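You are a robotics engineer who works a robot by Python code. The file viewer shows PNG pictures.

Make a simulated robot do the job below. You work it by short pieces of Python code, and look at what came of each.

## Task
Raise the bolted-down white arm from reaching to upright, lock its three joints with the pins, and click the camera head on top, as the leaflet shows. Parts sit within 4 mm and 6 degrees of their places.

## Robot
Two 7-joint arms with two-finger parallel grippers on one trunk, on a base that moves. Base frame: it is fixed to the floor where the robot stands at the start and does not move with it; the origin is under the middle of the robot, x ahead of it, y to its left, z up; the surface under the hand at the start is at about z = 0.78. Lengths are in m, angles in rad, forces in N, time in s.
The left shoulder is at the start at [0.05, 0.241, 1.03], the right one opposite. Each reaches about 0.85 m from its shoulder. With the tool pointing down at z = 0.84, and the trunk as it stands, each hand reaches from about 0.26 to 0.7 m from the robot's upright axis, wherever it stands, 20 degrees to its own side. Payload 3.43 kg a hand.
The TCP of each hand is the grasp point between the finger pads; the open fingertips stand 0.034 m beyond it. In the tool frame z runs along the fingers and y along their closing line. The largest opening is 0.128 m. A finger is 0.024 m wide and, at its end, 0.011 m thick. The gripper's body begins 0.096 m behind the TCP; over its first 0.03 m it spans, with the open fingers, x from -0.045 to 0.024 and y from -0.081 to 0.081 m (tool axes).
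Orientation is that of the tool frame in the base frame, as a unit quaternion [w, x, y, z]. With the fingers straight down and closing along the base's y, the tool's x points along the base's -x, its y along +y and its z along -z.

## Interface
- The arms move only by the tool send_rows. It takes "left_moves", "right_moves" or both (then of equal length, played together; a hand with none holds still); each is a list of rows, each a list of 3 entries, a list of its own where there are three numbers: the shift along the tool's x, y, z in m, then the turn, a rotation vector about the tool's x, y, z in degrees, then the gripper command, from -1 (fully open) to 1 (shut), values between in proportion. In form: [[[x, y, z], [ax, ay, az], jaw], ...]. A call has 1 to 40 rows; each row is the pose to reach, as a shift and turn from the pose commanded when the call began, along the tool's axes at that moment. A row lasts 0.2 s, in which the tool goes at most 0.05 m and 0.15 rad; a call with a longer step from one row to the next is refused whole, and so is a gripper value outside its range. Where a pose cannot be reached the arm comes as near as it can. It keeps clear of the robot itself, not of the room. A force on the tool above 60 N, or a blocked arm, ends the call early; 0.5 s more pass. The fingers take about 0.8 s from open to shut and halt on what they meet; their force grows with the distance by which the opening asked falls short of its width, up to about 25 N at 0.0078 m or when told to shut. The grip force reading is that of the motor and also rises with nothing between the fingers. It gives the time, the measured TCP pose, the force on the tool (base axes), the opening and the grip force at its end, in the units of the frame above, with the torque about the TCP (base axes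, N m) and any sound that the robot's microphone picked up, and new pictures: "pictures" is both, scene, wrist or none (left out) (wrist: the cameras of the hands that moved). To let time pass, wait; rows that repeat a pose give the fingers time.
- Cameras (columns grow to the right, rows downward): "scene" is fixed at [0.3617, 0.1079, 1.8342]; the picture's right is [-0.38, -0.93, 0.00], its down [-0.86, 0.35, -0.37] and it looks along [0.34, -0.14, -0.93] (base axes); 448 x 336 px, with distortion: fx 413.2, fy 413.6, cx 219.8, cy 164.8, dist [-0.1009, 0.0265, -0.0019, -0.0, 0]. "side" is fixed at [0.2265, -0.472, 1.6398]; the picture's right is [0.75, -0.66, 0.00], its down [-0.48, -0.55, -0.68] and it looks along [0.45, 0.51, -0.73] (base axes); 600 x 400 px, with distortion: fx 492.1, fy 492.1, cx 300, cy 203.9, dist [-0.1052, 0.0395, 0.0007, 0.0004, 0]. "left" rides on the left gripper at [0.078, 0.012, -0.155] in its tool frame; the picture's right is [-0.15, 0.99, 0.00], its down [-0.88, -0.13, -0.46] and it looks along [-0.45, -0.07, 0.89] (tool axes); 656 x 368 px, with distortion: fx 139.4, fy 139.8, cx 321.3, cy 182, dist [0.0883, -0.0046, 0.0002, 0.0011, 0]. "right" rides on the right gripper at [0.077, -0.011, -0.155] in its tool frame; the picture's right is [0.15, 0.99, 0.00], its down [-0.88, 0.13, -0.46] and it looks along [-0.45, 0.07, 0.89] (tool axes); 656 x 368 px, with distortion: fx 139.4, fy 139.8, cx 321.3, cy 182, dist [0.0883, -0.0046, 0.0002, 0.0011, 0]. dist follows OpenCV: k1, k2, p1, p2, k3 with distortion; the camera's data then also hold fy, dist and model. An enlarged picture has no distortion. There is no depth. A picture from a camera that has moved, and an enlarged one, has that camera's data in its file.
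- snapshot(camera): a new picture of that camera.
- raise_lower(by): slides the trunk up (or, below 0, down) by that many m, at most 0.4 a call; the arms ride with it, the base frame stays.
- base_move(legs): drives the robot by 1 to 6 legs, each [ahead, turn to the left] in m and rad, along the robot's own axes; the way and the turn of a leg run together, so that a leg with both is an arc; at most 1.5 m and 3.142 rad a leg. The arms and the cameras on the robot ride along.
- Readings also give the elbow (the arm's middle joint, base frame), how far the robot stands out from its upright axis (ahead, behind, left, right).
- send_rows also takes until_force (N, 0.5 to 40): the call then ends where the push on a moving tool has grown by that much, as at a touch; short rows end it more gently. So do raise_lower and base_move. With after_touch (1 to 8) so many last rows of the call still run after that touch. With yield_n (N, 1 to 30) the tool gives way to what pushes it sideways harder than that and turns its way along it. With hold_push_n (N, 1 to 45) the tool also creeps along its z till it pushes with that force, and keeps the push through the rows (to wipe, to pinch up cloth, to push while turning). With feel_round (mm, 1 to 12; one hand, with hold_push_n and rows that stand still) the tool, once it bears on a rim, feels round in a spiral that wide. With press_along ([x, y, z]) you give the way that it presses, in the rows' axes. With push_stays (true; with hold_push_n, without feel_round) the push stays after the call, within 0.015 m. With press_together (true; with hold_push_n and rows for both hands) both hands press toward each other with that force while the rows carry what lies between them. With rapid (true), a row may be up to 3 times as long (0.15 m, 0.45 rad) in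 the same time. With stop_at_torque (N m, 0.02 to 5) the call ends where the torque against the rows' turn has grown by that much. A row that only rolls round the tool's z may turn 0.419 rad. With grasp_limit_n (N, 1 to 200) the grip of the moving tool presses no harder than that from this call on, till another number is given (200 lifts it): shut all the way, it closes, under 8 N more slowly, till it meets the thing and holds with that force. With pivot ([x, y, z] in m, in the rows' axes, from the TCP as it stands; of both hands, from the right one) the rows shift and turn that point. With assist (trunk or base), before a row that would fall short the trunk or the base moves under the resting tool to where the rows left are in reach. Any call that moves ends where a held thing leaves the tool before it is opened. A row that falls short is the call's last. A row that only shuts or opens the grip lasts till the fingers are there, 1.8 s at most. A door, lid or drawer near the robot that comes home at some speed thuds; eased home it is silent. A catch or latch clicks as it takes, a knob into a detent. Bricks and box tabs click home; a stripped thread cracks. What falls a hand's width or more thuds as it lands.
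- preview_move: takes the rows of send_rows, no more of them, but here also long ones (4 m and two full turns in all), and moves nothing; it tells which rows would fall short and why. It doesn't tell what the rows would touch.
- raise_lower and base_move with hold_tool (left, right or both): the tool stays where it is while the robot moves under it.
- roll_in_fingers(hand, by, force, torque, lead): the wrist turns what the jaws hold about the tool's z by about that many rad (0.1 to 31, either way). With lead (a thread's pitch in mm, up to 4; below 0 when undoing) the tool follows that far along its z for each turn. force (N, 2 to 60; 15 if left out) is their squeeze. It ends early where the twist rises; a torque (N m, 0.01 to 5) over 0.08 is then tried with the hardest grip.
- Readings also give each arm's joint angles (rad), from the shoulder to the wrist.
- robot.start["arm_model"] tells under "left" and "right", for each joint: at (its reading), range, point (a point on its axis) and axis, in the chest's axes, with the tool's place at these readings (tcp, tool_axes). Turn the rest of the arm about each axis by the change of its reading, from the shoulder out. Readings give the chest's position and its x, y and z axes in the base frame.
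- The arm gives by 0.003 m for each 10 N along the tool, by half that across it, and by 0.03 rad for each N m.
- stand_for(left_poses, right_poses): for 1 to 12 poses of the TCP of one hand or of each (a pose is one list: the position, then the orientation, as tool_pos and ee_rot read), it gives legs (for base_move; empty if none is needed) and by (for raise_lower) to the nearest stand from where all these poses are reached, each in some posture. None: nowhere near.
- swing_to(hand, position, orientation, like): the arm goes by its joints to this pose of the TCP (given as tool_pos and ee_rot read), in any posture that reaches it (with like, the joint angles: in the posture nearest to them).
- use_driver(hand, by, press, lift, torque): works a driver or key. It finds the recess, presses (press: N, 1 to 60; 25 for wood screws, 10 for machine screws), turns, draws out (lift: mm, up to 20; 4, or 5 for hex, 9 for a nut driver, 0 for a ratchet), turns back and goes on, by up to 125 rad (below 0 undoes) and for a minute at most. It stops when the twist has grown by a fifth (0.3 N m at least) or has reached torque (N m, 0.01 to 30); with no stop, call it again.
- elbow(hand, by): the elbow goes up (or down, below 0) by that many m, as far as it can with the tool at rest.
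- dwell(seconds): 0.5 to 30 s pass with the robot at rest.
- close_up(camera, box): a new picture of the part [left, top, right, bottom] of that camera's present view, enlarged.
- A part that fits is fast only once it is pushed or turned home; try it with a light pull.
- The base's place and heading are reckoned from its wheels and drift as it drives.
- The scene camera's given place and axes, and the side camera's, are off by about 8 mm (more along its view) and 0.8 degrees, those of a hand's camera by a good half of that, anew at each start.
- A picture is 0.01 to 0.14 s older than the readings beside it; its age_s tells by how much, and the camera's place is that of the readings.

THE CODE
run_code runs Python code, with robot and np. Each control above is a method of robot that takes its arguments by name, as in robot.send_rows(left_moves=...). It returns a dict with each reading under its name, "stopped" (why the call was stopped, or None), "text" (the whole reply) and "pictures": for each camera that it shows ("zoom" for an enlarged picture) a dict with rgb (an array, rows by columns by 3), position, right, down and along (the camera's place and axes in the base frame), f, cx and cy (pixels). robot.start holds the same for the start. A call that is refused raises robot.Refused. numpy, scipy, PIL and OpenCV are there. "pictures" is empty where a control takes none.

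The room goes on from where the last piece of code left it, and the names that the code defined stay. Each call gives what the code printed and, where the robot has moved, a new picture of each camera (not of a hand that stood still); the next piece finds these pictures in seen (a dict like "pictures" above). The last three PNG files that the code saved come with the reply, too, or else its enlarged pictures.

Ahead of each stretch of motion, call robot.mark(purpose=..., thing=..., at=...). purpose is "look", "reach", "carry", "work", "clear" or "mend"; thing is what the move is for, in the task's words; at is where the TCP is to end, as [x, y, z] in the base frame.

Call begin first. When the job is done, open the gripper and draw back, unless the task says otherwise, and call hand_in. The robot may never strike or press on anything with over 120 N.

Request:
begin()

```text
The code runs in /workdir/runs/start0.
t: 0.0
left_tool_pos: [0.3442, 0.1443, 1.0978]
left_ee_rot: [0.0, 0.0, 1.0, 0.001]
left_force: [-0.5, -0.1, 0.5]
left_torque: [0.0, 0.01, -0.01]
left_width: 0.1281
left_finger_force: 0.0
left_joint angles: [2.222, 0.593, -1.37, 1.696, 2.238, -2.011, 1.314]
left_elbow: [0.2616, 0.3975, 1.1963]
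right_tool_pos: [0.4195, -0.1332, 1.1713]
right_ee_rot: [0.001, 0.001, 1.0, 0.001]
right_force: [-0.1, -0.1, 0.4]
right_torque: [-0.01, -0.03, 0.0]
right_width: 0.1283
right_finger_force: 0.0
right_joint angles: [2.494, 0.332, -1.813, 1.117, -0.799, 2.011, -2.285]
right_elbow: [0.235, -0.3241, 1.2654]
trunk travel left (down, up): [-0.201, 0.2]
robot x, y, heading: [0.0033, -0.0001, 0.001]
stands out: [0.468, 0.28, 0.464, 0.394]
chest position: [0.0003, -0.0004, 1.0304]
chest axes: [[1.0, 0.0, 0.0], [0.0, 1.0, 0.0], [0.0, 0.0, 1.0]]
at 0 s; pictures: scene, right, left, side
```

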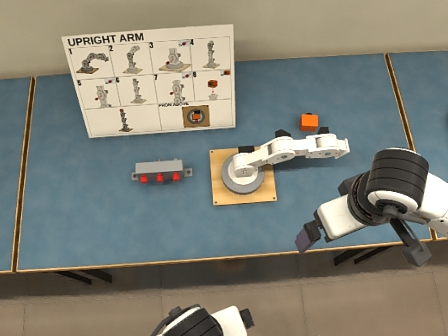

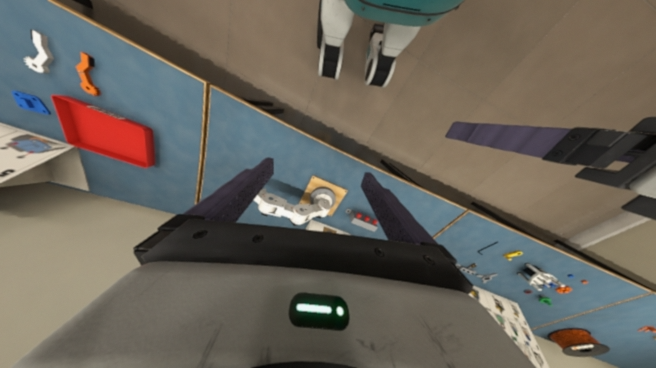

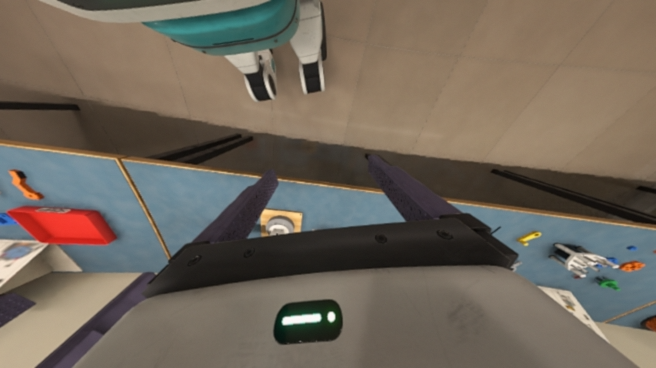

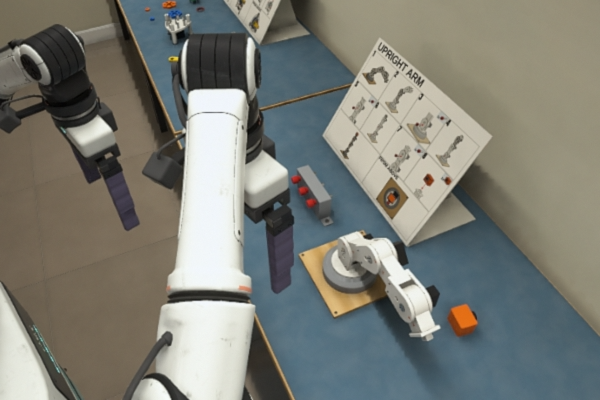

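```python
from PIL import Image
import cv2
def save(rgb,name,scale=1):
    im=Image.fromarray(np.asarray(rgb).astype(np.uint8))
    if scale!=1: im=im.resize((int(im.width*scale),int(im.height*scale)),Image.LANCZOS)
    im.save(name)
def cu(cam,box,name=None,scale=1):
    r=robot.close_up(camera=cam,box=box)
    p=r['pictures']['zoom']
    if name: save(p['rgb'],name,scale)
    return p
p=cu('scene',[55,15,245,145],'a.png',2)
print(p['rgb'].shape,{k:v for k,v in p.items() if k!='rgb'})
p=cu('side',[315,30,500,250],'b.png',2)
print(p['rgb'].shape,{k:v for k,v in p.items() if k!='rgb'})
print(robot.start.keys())
print(robot.start['arm_model'])
```

```text
(333, 448, 3) {'position': array([0.3617, 0.1079, 1.8342]), 'right': array([-0.3761, -0.9266,  0.    ]), 'down': array([-0.8621,  0.3499, -0.3665]), 'along': array([ 0.3396, -0.1378, -0.9304]), 'f': 949.9, 'cx': 389.3, 'cy': 365.6, 'age_s': 0.076}
(396, 600, 3) {'position': array([ 0.2265, -0.472 ,  1.6398]), 'right': array([ 0.7532, -0.6578,  0.    ]), 'down': array([-0.4835, -0.5536, -0.6781]), 'along': array([ 0.446 ,  0.5107, -0.735 ]), 'f': 861.8, 'cx': 106.5, 'cy': 313.6, 'age_s': 0.098}
dict_keys(['stopped', 'text', 't', 'left_tool_pos', 'left_ee_rot', 'left_force', 'left_torque', 'left_width', 'left_finger_force', 'left_joint angles', 'left_elbow', 'right_tool_pos', 'right_ee_rot', 'right_force', 'right_torque', 'right_width', 'right_finger_force', 'right_joint angles', 'right_elbow', 'trunk travel left (down, up)', 'robot x, y, heading', 'stands out', 'chest position', 'chest axes', 'pictures', 'arm_model'])
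{'left': {'at': [2.2225, 0.59394, -1.36921, 1.69576, 2.23804, -2.0101, 1.31388], 'range': [[-1.15192, 2.96706], [-0.40143, 2.56563], [-2.56563, 2.56563], [0.03491, 2.51327], [-2.86234, 2.86234], [-2.00713, 2.00713], [-3.00197, 3.00197]], 'point': [[0.05, 0.1767, 0.0], [0.05, 0.2411, 0.0], [0.1113, 0.2932, 0.0467], [0.2605, 0.3984, 0.1657], [0.2965, 0.3235, 0.2177], [0.3434, 0.1449, 0.3044], [0.3434, 0.1449, 0.2494]], 'axis': [[0.0, -1.0, 0.0], [-0.6065, 0.0, 0.7951], [-0.6589, -0.5597, -0.5026], [0.6833, -0.1659, -0.711], [-0.23, 0.8753, -0.4253], [-0.9672, -0.2541, 0.0001], [0.0001, 0.0001, 1.0]], 'slides': [False, False, False, False, False, False, False], 'tcp': [0.3434, 0.1449, 0.0684], 'tool_axes': [[-1.0, 0.0, 0.0001], [0.0, 1.0, -0.0001], [-0.0001, -0.0001, -1.0]]}, 'right': {'at': [2.4939, 0.33196, -1.81322, 1.11684, -0.79866, 2.00992, -2.28533], 'range': [[-1.15192, 2.96706], [-0.40143, 2.56563], [-2.56563, 2.56563], [0.03491, 2.51327], [-2.86234, 2.86234], [-2.00713, 2.00713], [-3.00197, 3.00197]], 'point': [[0.05, -0.1768, 0.0], [0.05, -0.2412, 0.0], [0.103, -0.2715, 0.0701], [0.2345, -0.3238, 0.2359], [0.2984, -0.2722, 0.2895], [0.4195, -0.1331, 0.3766], [0.4195, -0.133, 0.3216]], 'axis': [[0.0, -1.0, 0.0], [0.7975, 0.0, -0.6033], [0.5704, -0.3258, 0.754], [-0.727, 0.227, 0.6481], [0.5937, 0.682, 0.4271], [-0.7543, 0.6565, 0.0004], [0.0012, 0.0019, -1.0]], 'slides': [False, False, False, False, False, False, False], 'tcp': [0.4197, -0.1327, 0.1406], 'tool_axes': [[-1.0, 0.0016, -0.0011], [0.0016, 1.0, 0.0019], [0.0012, 0.0019, -1.0]]}}
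at 0 s; pictures: a.png, b.png
```

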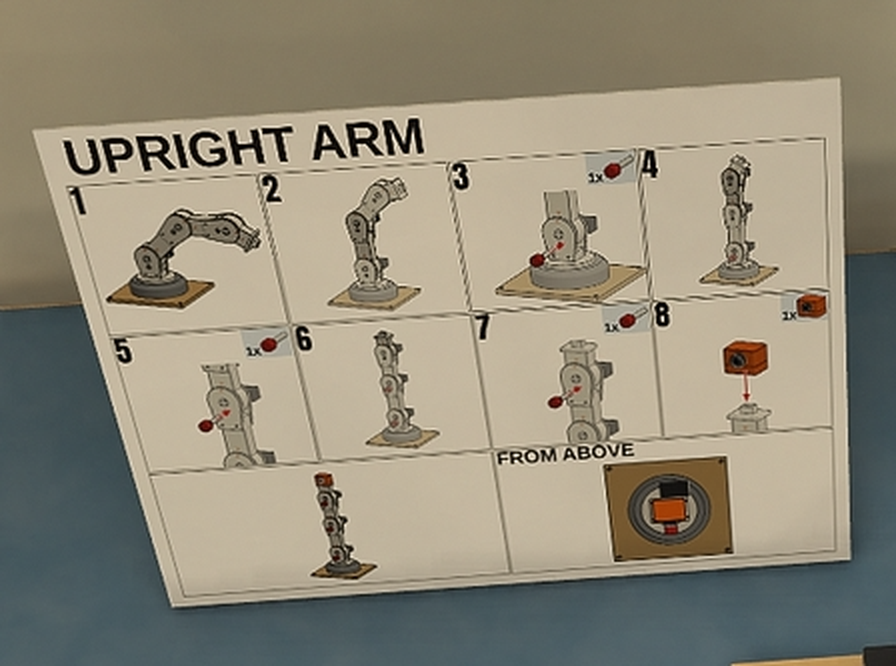

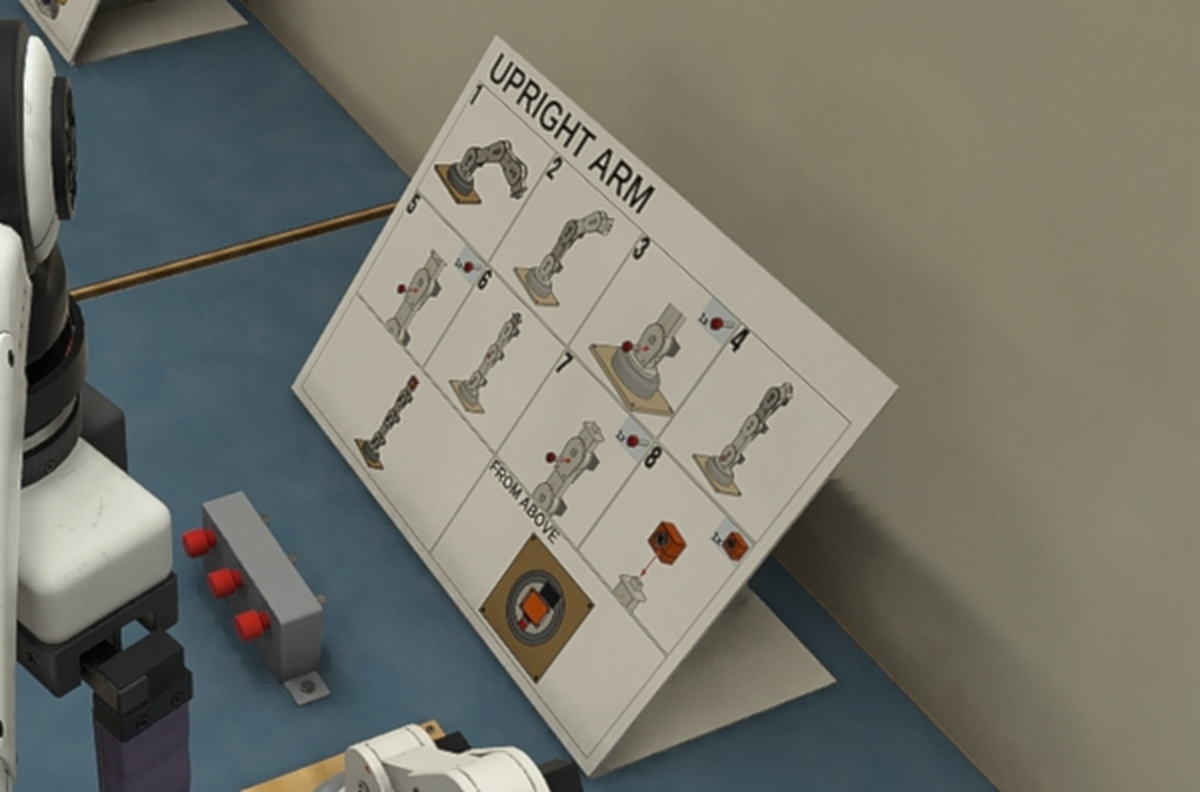

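```python
p=cu('scene',[66,38,141,94],'a.png',2.5)
p=cu('scene',[150,34,225,90],'b.png',2.5)
p=cu('scene',[160,70,235,130],'c.png',2.5)
```

```text
at 0 s; pictures: a.png, b.png, c.png
```

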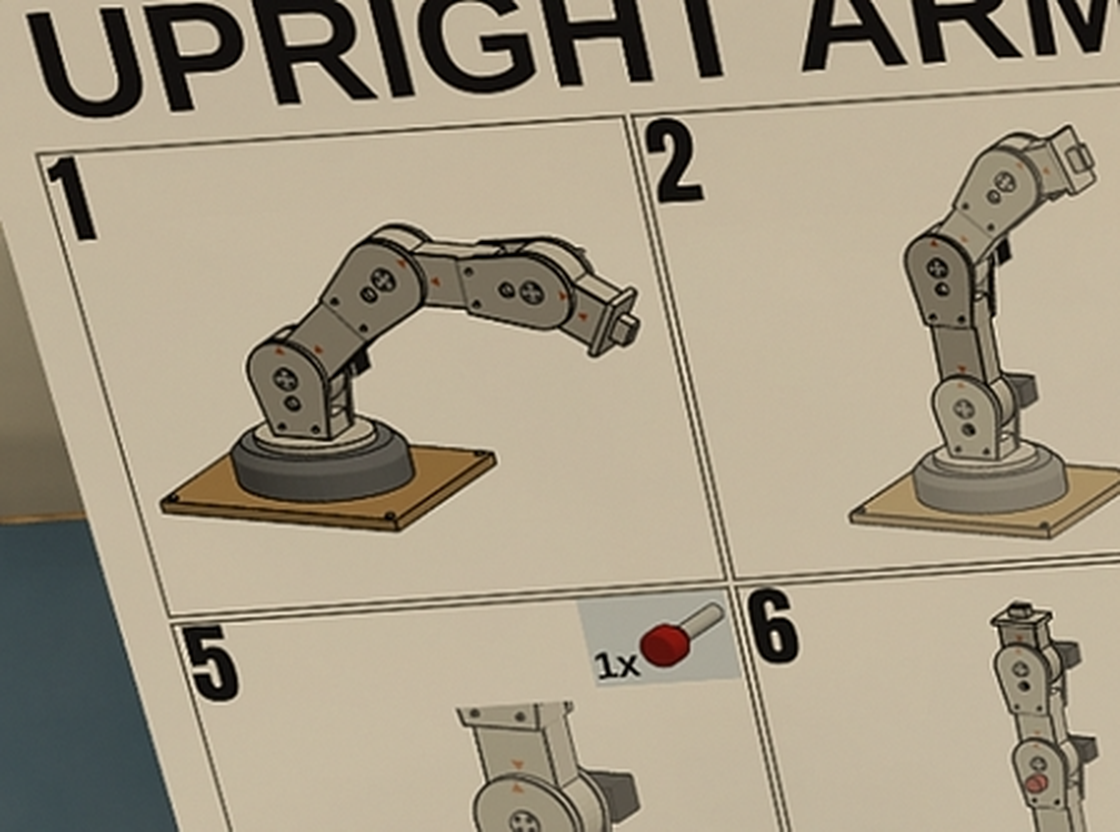

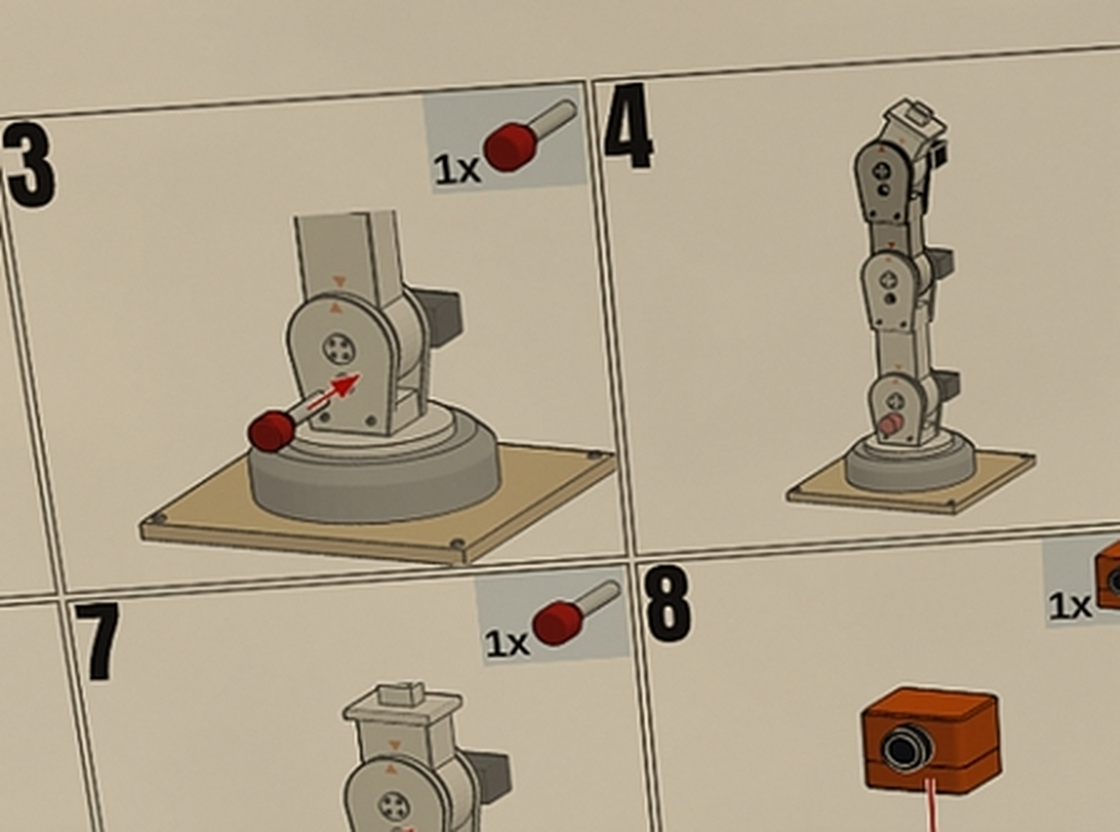

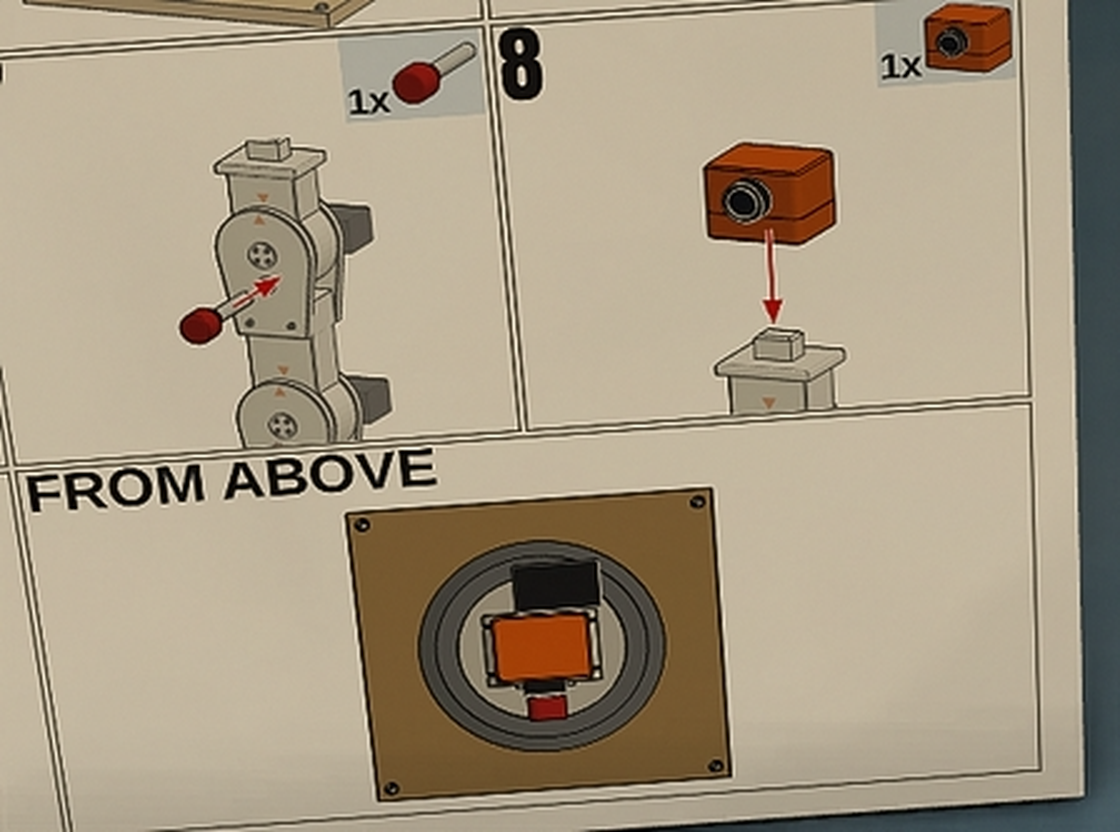

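```python
Z={}
Z['s_base']=cu('scene',[205,145,290,209],'a.png',2.5)
Z['s_arm']=cu('scene',[262,104,356,174],'b.png',2.5)
Z['s_rack']=cu('scene',[125,143,200,199],'c.png',2.5)
```

```text
at 0 s; pictures: a.png, b.png, c.png
```

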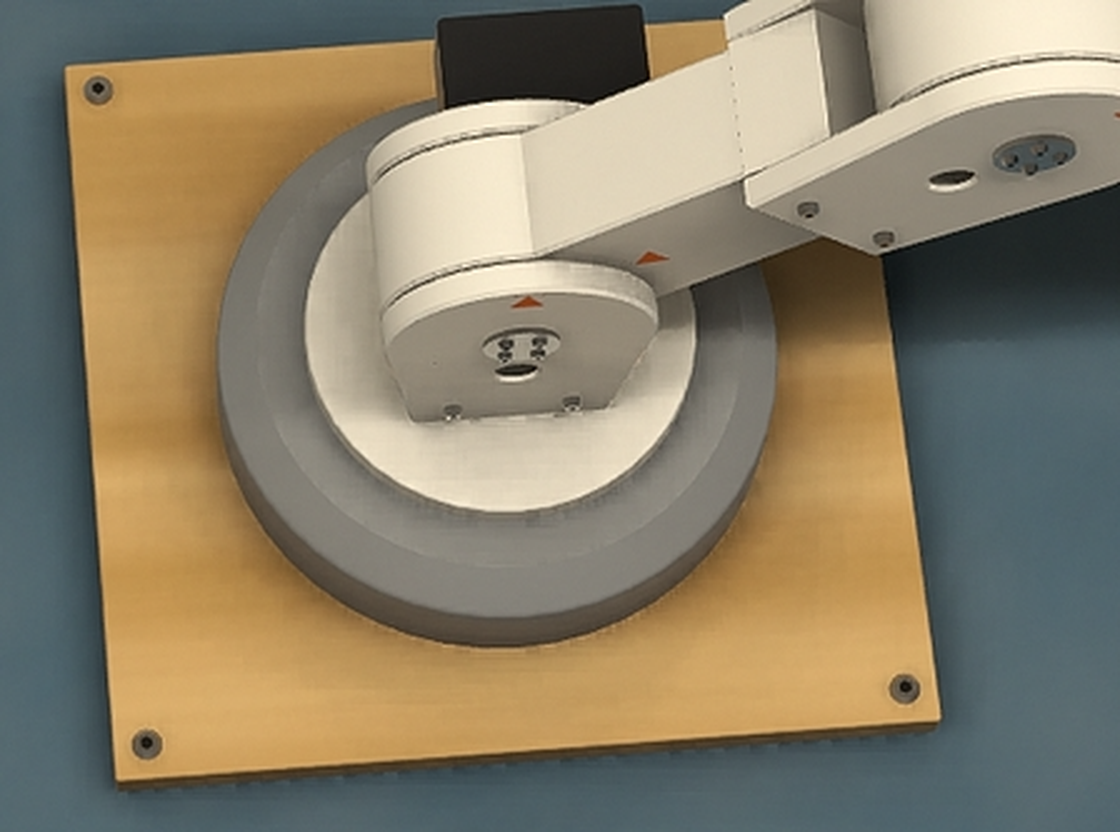

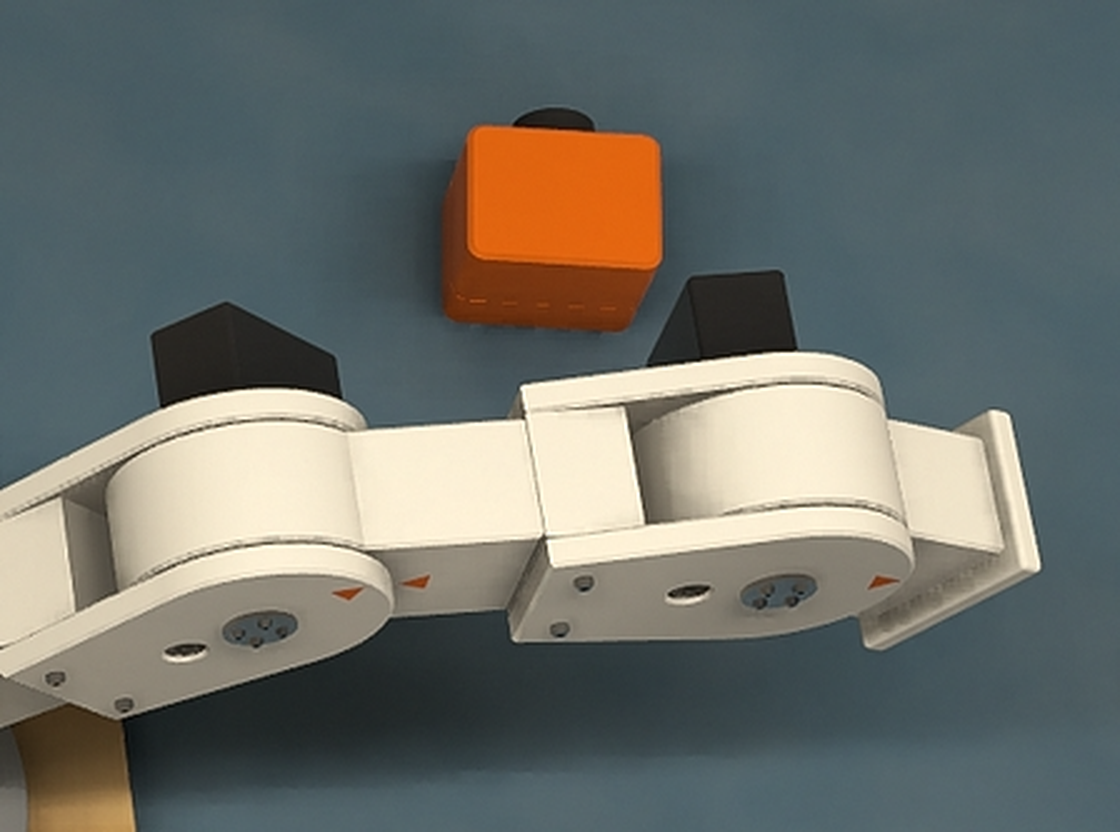

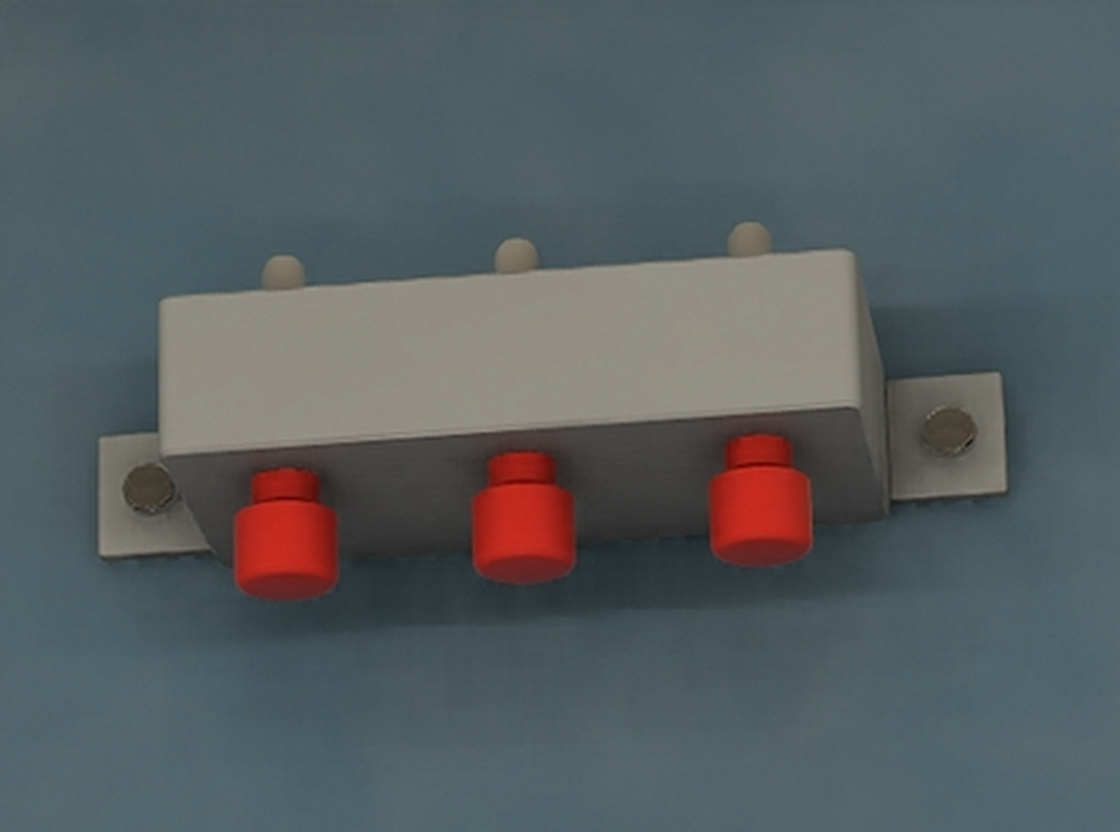

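```python
Z['d_base']=cu('side',[290,222,440,322],'a.png',2)
Z['d_arm']=cu('side',[370,265,490,345],'b.png',2)
Z['d_rack']=cu('side',[265,160,365,227],'c.png',2)
```

```text
at 0 s; pictures: a.png, b.png, c.png
```

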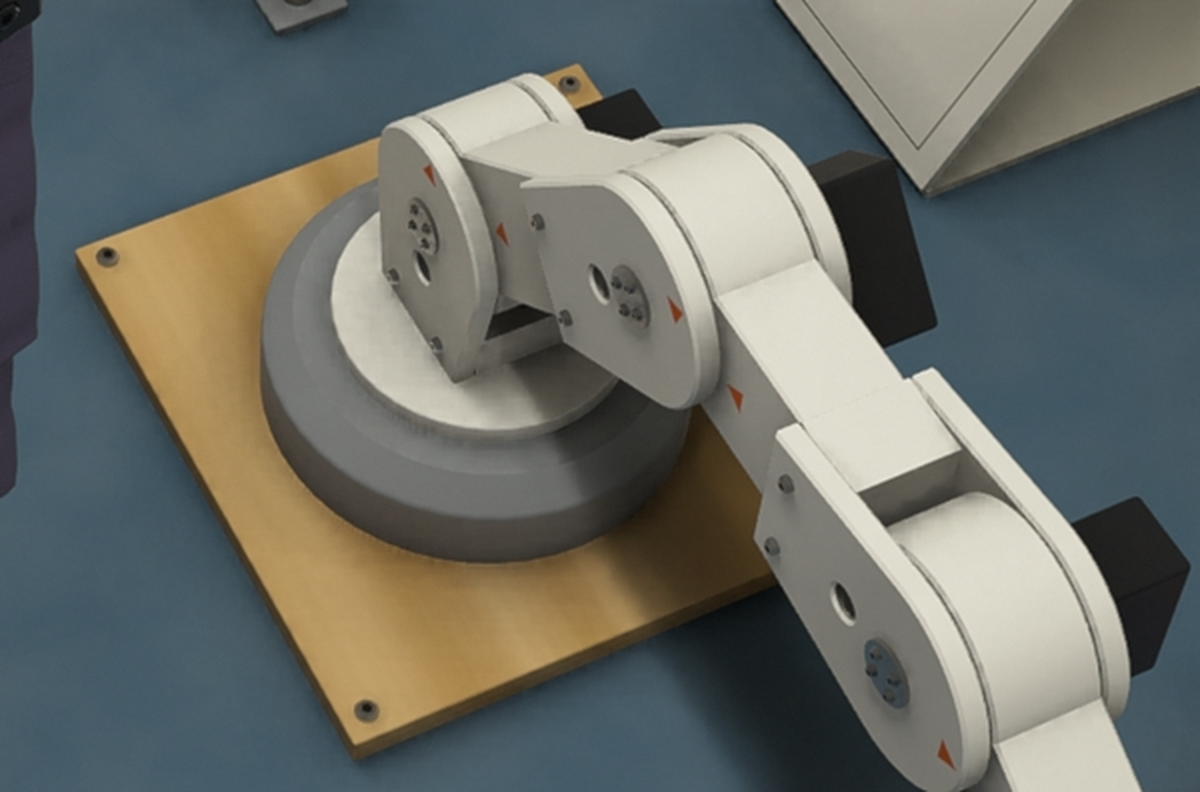

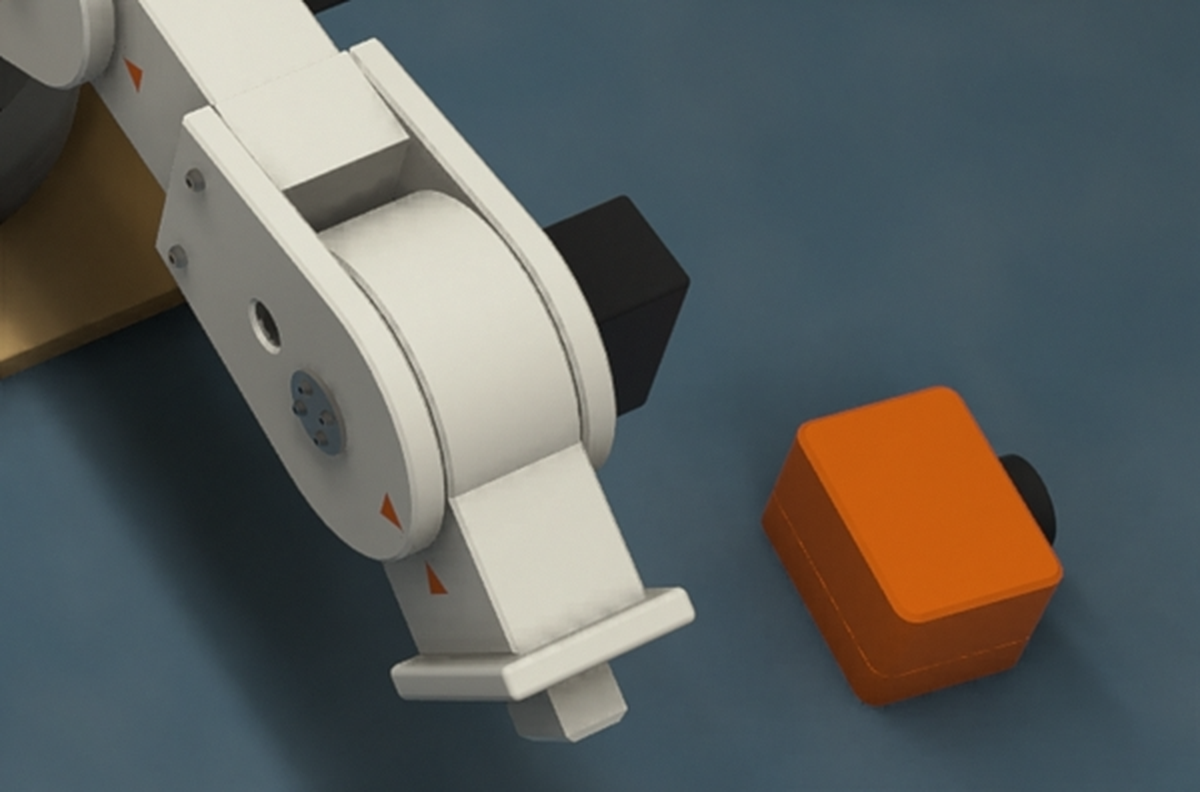

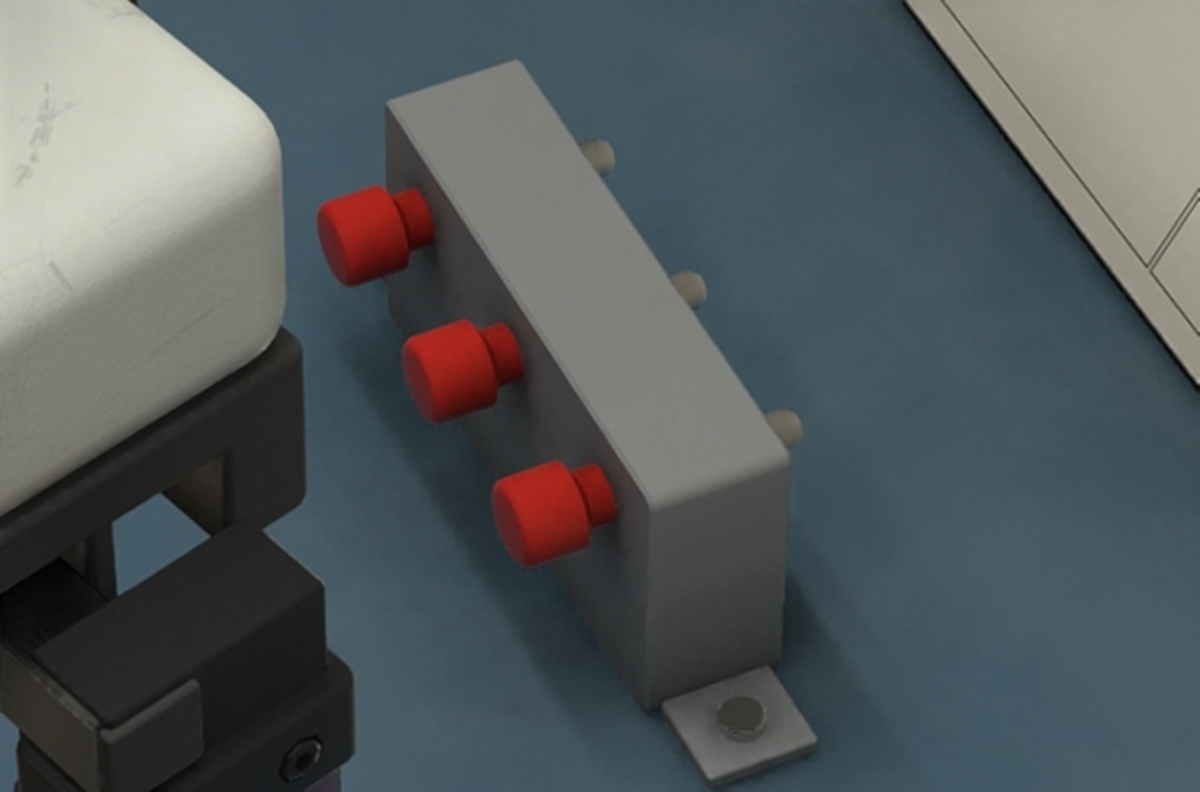

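```python
np.set_printoptions(precision=4,suppress=True,linewidth=160)
from scipy.spatial.transform import Rotation as Rot
def ray(p,u,v,s=1):
    u=(u+0.5)/s-0.5; v=(v+0.5)/s-0.5
    d=p['along']+p['right']*(u-p['cx'])/p['f']+p['down']*(v-p['cy'])/p['f']
    return np.array(p['position']),d/np.linalg.norm(d)
def tri(rays):
    A=np.zeros((3,3));b=np.zeros(3)
    for o,d in rays:
        M=np.eye(3)-np.outer(d,d);A+=M;b+=M@o
    x=np.linalg.solve(A,b)
    return x,[np.linalg.norm(np.cross(x-o,d)) for o,d in rays]
pairs={
'scr_fl':(('s_base',146,744),('d_base',107,256)),
'scr_fr':(('s_base',905,688),('d_base',366,709)),
'scr_bl':(('s_base',98,89),('d_base',569,84)),
'hub1':(('s_base',521,347),('d_base',423,226)),
'hole1':(('s_base',516,372),('d_base',421,268)),
'tri1':(('s_base',527,303),('d_base',429,175)),
'tri1b':(('s_base',652,259),('d_base',502,235)),
'hub2':(('s_base',1034,155),('d_base',630,296)),
'hole2':(('s_base',952,180),('d_base',599,284)),
'hub2_':(('s_arm',259,629),('d_base',630,296)),
'hub3':(('s_arm',779,592),('d_arm',317,412)),
'hole3':(('s_arm',688,594),('d_arm',265,326)),
'tri3':(('s_arm',881,582),('d_arm',390,511)),
'tri2':(('s_arm',347,594),('d_base',674,309)),
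'tri2b':(('s_arm',419,582),('d_base',737,398)),
'pinA':(('s_rack',287,582),('d_rack',336,248)),
'pinB':(('s_rack',525,565),('d_rack',421,384)),
'pinC':(('s_rack',762,548),('d_rack',512,527)),
'rack_tfr':(('s_rack',857,406),('d_rack',652,506)),
'rack_tbr':(('s_rack',853,250),('d_rack',787,453)),
'rack_tfl':(('s_rack',161,457),('d_rack',388,102)),
'rack_tbl':(('s_rack',161,299),('d_rack',519,61)),
'rack_bolt':(('s_rack',949,429),('d_rack',741,714)),
'head_a':(('s_arm',470,127),('d_arm',948,383)),
'head_b':(('s_arm',660,135),('d_arm',1066,575)),
'head_c':(('s_arm',662,268),('d_arm',908,625)),
'head_d':(('s_arm',469,258),('d_arm',795,425)),
}
P0={}
for k,(a,b) in pairs.items():
    x,e=tri([ray(Z[a[0]],a[1],a[2],2.5),ray(Z[b[0]],b[1],b[2],2)])
    P0[k]=x
    print(k,x,np.round(e[0]*2000,1))
d=P0['scr_fr']-P0['scr_fl'];print(d,np.linalg.norm(d),np.degrees(np.arctan2(d[1],d[0])))
d=P0['scr_bl']-P0['scr_fl'];print(d,np.linalg.norm(d),np.degrees(np.arctan2(d[1],d[0])))
for a,b in [('hub1','hub2'),('hub2','hub3'),('hub1','hole1'),('hub2','hole2'),('hub3','hole3'),('pinA','pinC'),('hub1','hub3')]:
    d=P0[b]-P0[a];print(a,b,d,np.linalg.norm(d),np.degrees(np.arctan2(d[1],d[0])),np.degrees(np.arccos(d[2]/np.linalg.norm(d))))
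```

```text
scr_fl [0.6489 0.0031 0.7896] 0.1
scr_fr [ 0.6034 -0.1449  0.7892] 3.0
scr_bl [ 0.7849 -0.0407  0.795 ] 0.9
hub1 [ 0.6748 -0.086   0.8683] 2.1
hole1 [ 0.6757 -0.0864  0.8506] 1.4
tri1 [ 0.6753 -0.0862  0.8891] 1.2
tri1b [ 0.6746 -0.1116  0.8903] 2.0
hub2 [ 0.6486 -0.17    0.9482] 3.1
hole2 [ 0.6534 -0.1578  0.9361] 2.7
hub2_ [ 0.6487 -0.1699  0.9481] 3.1
hub3 [ 0.6179 -0.2698  0.9477] 4.7
hole3 [ 0.6244 -0.2529  0.9473] 4.5
tri3 [ 0.6126 -0.2899  0.9476] 5.4
tri2 [ 0.6446 -0.1847  0.9622] 3.4
tri2b [ 0.6461 -0.2039  0.948 ] 3.5
pinA [0.7564 0.159  0.8276] 3.0
pinB [0.7441 0.1195 0.8275] 2.5
pinC [0.7321 0.08   0.827 ] 1.6
rack_tfr [0.7452 0.0561 0.8427] 0.7
rack_tbr [0.7713 0.0469 0.8464] 0.9
rack_tfl [0.7803 0.1711 0.8439] 2.3
rack_tbl [0.8077 0.1621 0.8448] 2.8
rack_bolt [0.7551 0.0393 0.79  ] 0.6
head_a [ 0.7881 -0.3114  0.8224] 6.0
head_b [ 0.7692 -0.3518  0.8233] 6.4
head_c [ 0.7391 -0.3376  0.8203] 7.0
head_d [ 0.7582 -0.2967  0.8206] 6.7
[-0.0455 -0.148  -0.0004] 0.15483343507046238 -107.10762100208169
[ 0.136  -0.0437  0.0053] 0.14292024794698632 -17.82731853159816
hub1 hub2 [-0.0262 -0.084   0.08  ] 0.11891798791832724 -107.31878980809954 47.72773394557748
hub2 hub3 [-0.0306 -0.0998 -0.0005] 0.10441607486862764 -107.06357677768185 90.29627003294253
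hub1 hole1 [ 0.0009 -0.0004 -0.0177] 0.017735467660619487 -24.376900716468782 176.71874076832972
hub2 hole2 [ 0.0048  0.0122 -0.0122] 0.01788737810393948 68.30719393341474 132.82021490292183
hub3 hole3 [ 0.0064  0.0169 -0.0004] 0.01808034719779226 69.18716356552444 91.25724616778763
pinA pinC [-0.0243 -0.0791 -0.0006] 0.08270633111148802 -107.08679290540304 90.39426582509192
hub1 hub3 [-0.0568 -0.1838  0.0795] 0.20816678685663537 -107.18029311195312 67.56290348190979
at 0 s; pictures: none, as the robot has not moved
```

```python
S0=robot.start['pictures']
for k,p in S0.items(): print(k,{a:b for a,b in p.items() if a!='rgb'})
def rayd(p,u,v):
    K=np.array([[p['f'],0,p['cx']],[0,p.get('fy',p['f']),p['cy']],[0,0,1.]])
    x,y=cv2.undistortPoints(np.array([[[u,v]]],float),K,np.array(p['dist'],float))[0,0]
    d=p['along']+p['right']*x+p['down']*y
    return np.array(p['position']),d/np.linalg.norm(d)
def atz(r,z): o,d=r; return o+d*(z-o[2])/d[2]
for uv in [(20,271),(220,257),(430,241),(35,77),(386,53)]:
    print(uv,atz(rayd(S0['scene'],*uv),0.78))
print('leaflet')
for a,b in [((62,37),(380,38)),((233,25),(492,136)),((89,138),(322,136)),((236,127),(407,246))]:
    print(tri([rayd(S0['scene'],*a),rayd(S0['side'],*b)]))
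save(S0['side']['rgb'],'a.png',2);save(S0['scene']['rgb'],'b.png',2.5);save(S0['right']['rgb'],'c.png',2)
```

```text
scene {'position': array([0.3617, 0.1079, 1.8342]), 'right': array([-0.3761, -0.9266,  0.    ]), 'down': array([-0.8621,  0.3499, -0.3665]), 'along': array([ 0.3396, -0.1378, -0.9304]), 'f': 413.2, 'cx': 219.8, 'cy': 164.8, 'fy': 413.6, 'dist': array([-0.1009,  0.0265, -0.0019, -0.    ,  0.    ]), 'model': 'radial', 'age_s': 0.076}
right {'position': array([ 0.342 , -0.1445,  1.3274]), 'right': array([-0.1446,  0.9895,  0.0014]), 'down': array([0.8797, 0.128 , 0.458 ]), 'along': array([ 0.4529,  0.0675, -0.889 ]), 'f': 139.4, 'cx': 321.3, 'cy': 182.0, 'fy': 139.8, 'dist': array([ 0.0883, -0.0046,  0.0002,  0.0011,  0.    ]), 'model': 'radial', 'age_s': 0.034}
left {'position': array([0.2651, 0.1568, 1.2535]), 'right': array([ 0.1472,  0.9891, -0.0015]), 'down': array([ 0.8811, -0.1305,  0.4546]), 'along': array([ 0.4494, -0.0683, -0.8907]), 'f': 139.4, 'cx': 321.3, 'cy': 182.0, 'fy': 139.8, 'dist': array([ 0.0883, -0.0046,  0.0002,  0.0011,  0.    ]), 'model': 'radial', 'age_s': 0.045}
side {'position': array([ 0.2265, -0.472 ,  1.6398]), 'right': array([ 0.7532, -0.6578,  0.    ]), 'down': array([-0.4835, -0.5536, -0.6781]), 'along': array([ 0.446 ,  0.5107, -0.735 ]), 'f': 492.1, 'cx': 300.0, 'cy': 203.9, 'fy': 492.1, 'dist': array([-0.1052,  0.0395,  0.0007,  0.0004,  0.    ]), 'model': 'radial', 'age_s': 0.098}
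(20, 271) [0.6677 0.5359 0.78  ]
(220, 257) [0.5137 0.0457 0.78  ]
(430, 241) [ 0.3388 -0.479   0.78  ]
(35, 77) [1.2274 0.3689 0.78  ]
(386, 53) [ 0.8992 -0.6745  0.78  ]
leaflet
(array([1.0856, 0.2173, 1.0544]), [np.float64(0.0017358639275107037), np.float64(0.0017358639275109153)])
(array([ 0.9672, -0.172 ,  1.0538]), [np.float64(0.0026759132473525614), np.float64(0.0026759132473523676)])
(array([0.9514, 0.2644, 0.7934]), [np.float64(0.0027330896213152976), np.float64(0.0027330896213151523)])
(array([ 0.831 , -0.1316,  0.7948]), [np.float64(0.00144778874338727), np.float64(0.0014477887433869267)])
at 0 s; pictures: a.png, b.png, c.png
```

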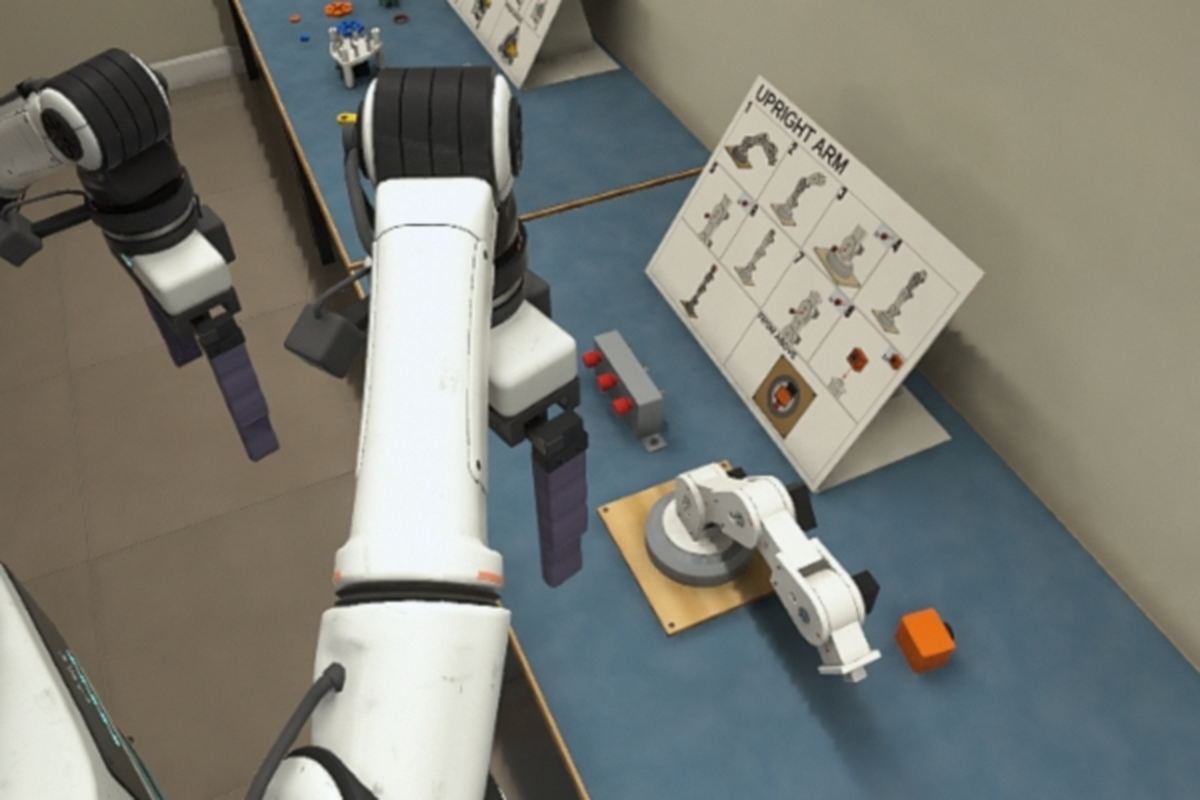

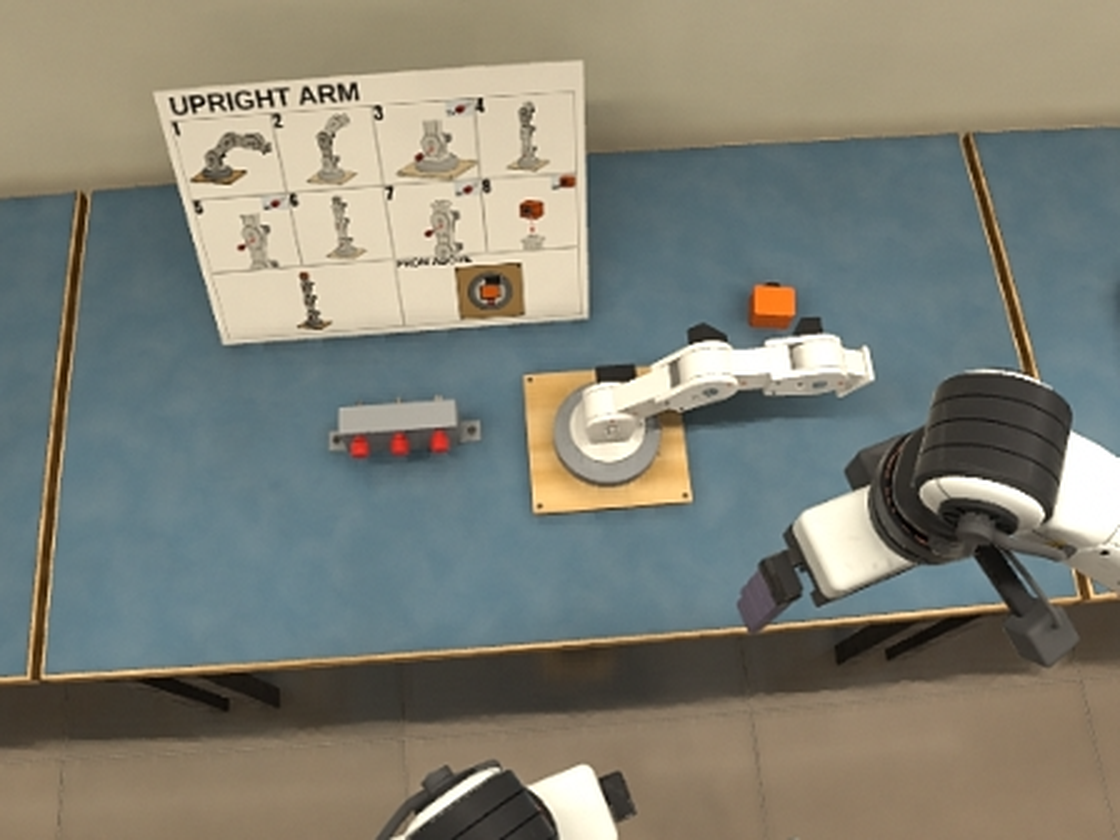

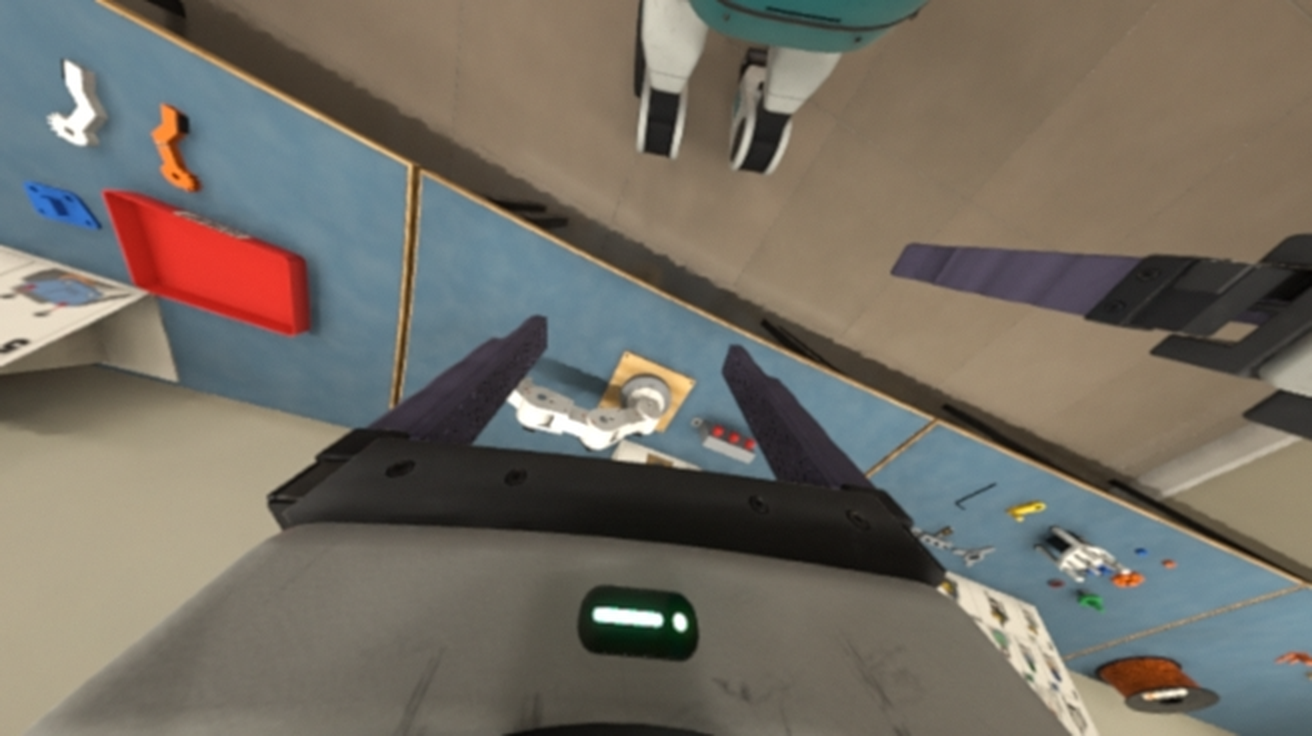

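```python
Z['r0_arm']=cu('right',[250,165,385,241],'a.png',2)
Z['d_fing']=cu('side',[240,200,330,300],'b.png',2)
Z['d_lfing']=cu('side',[60,140,180,240],'c.png',2)
```

```text
at 0 s; pictures: a.png, b.png, c.png
```

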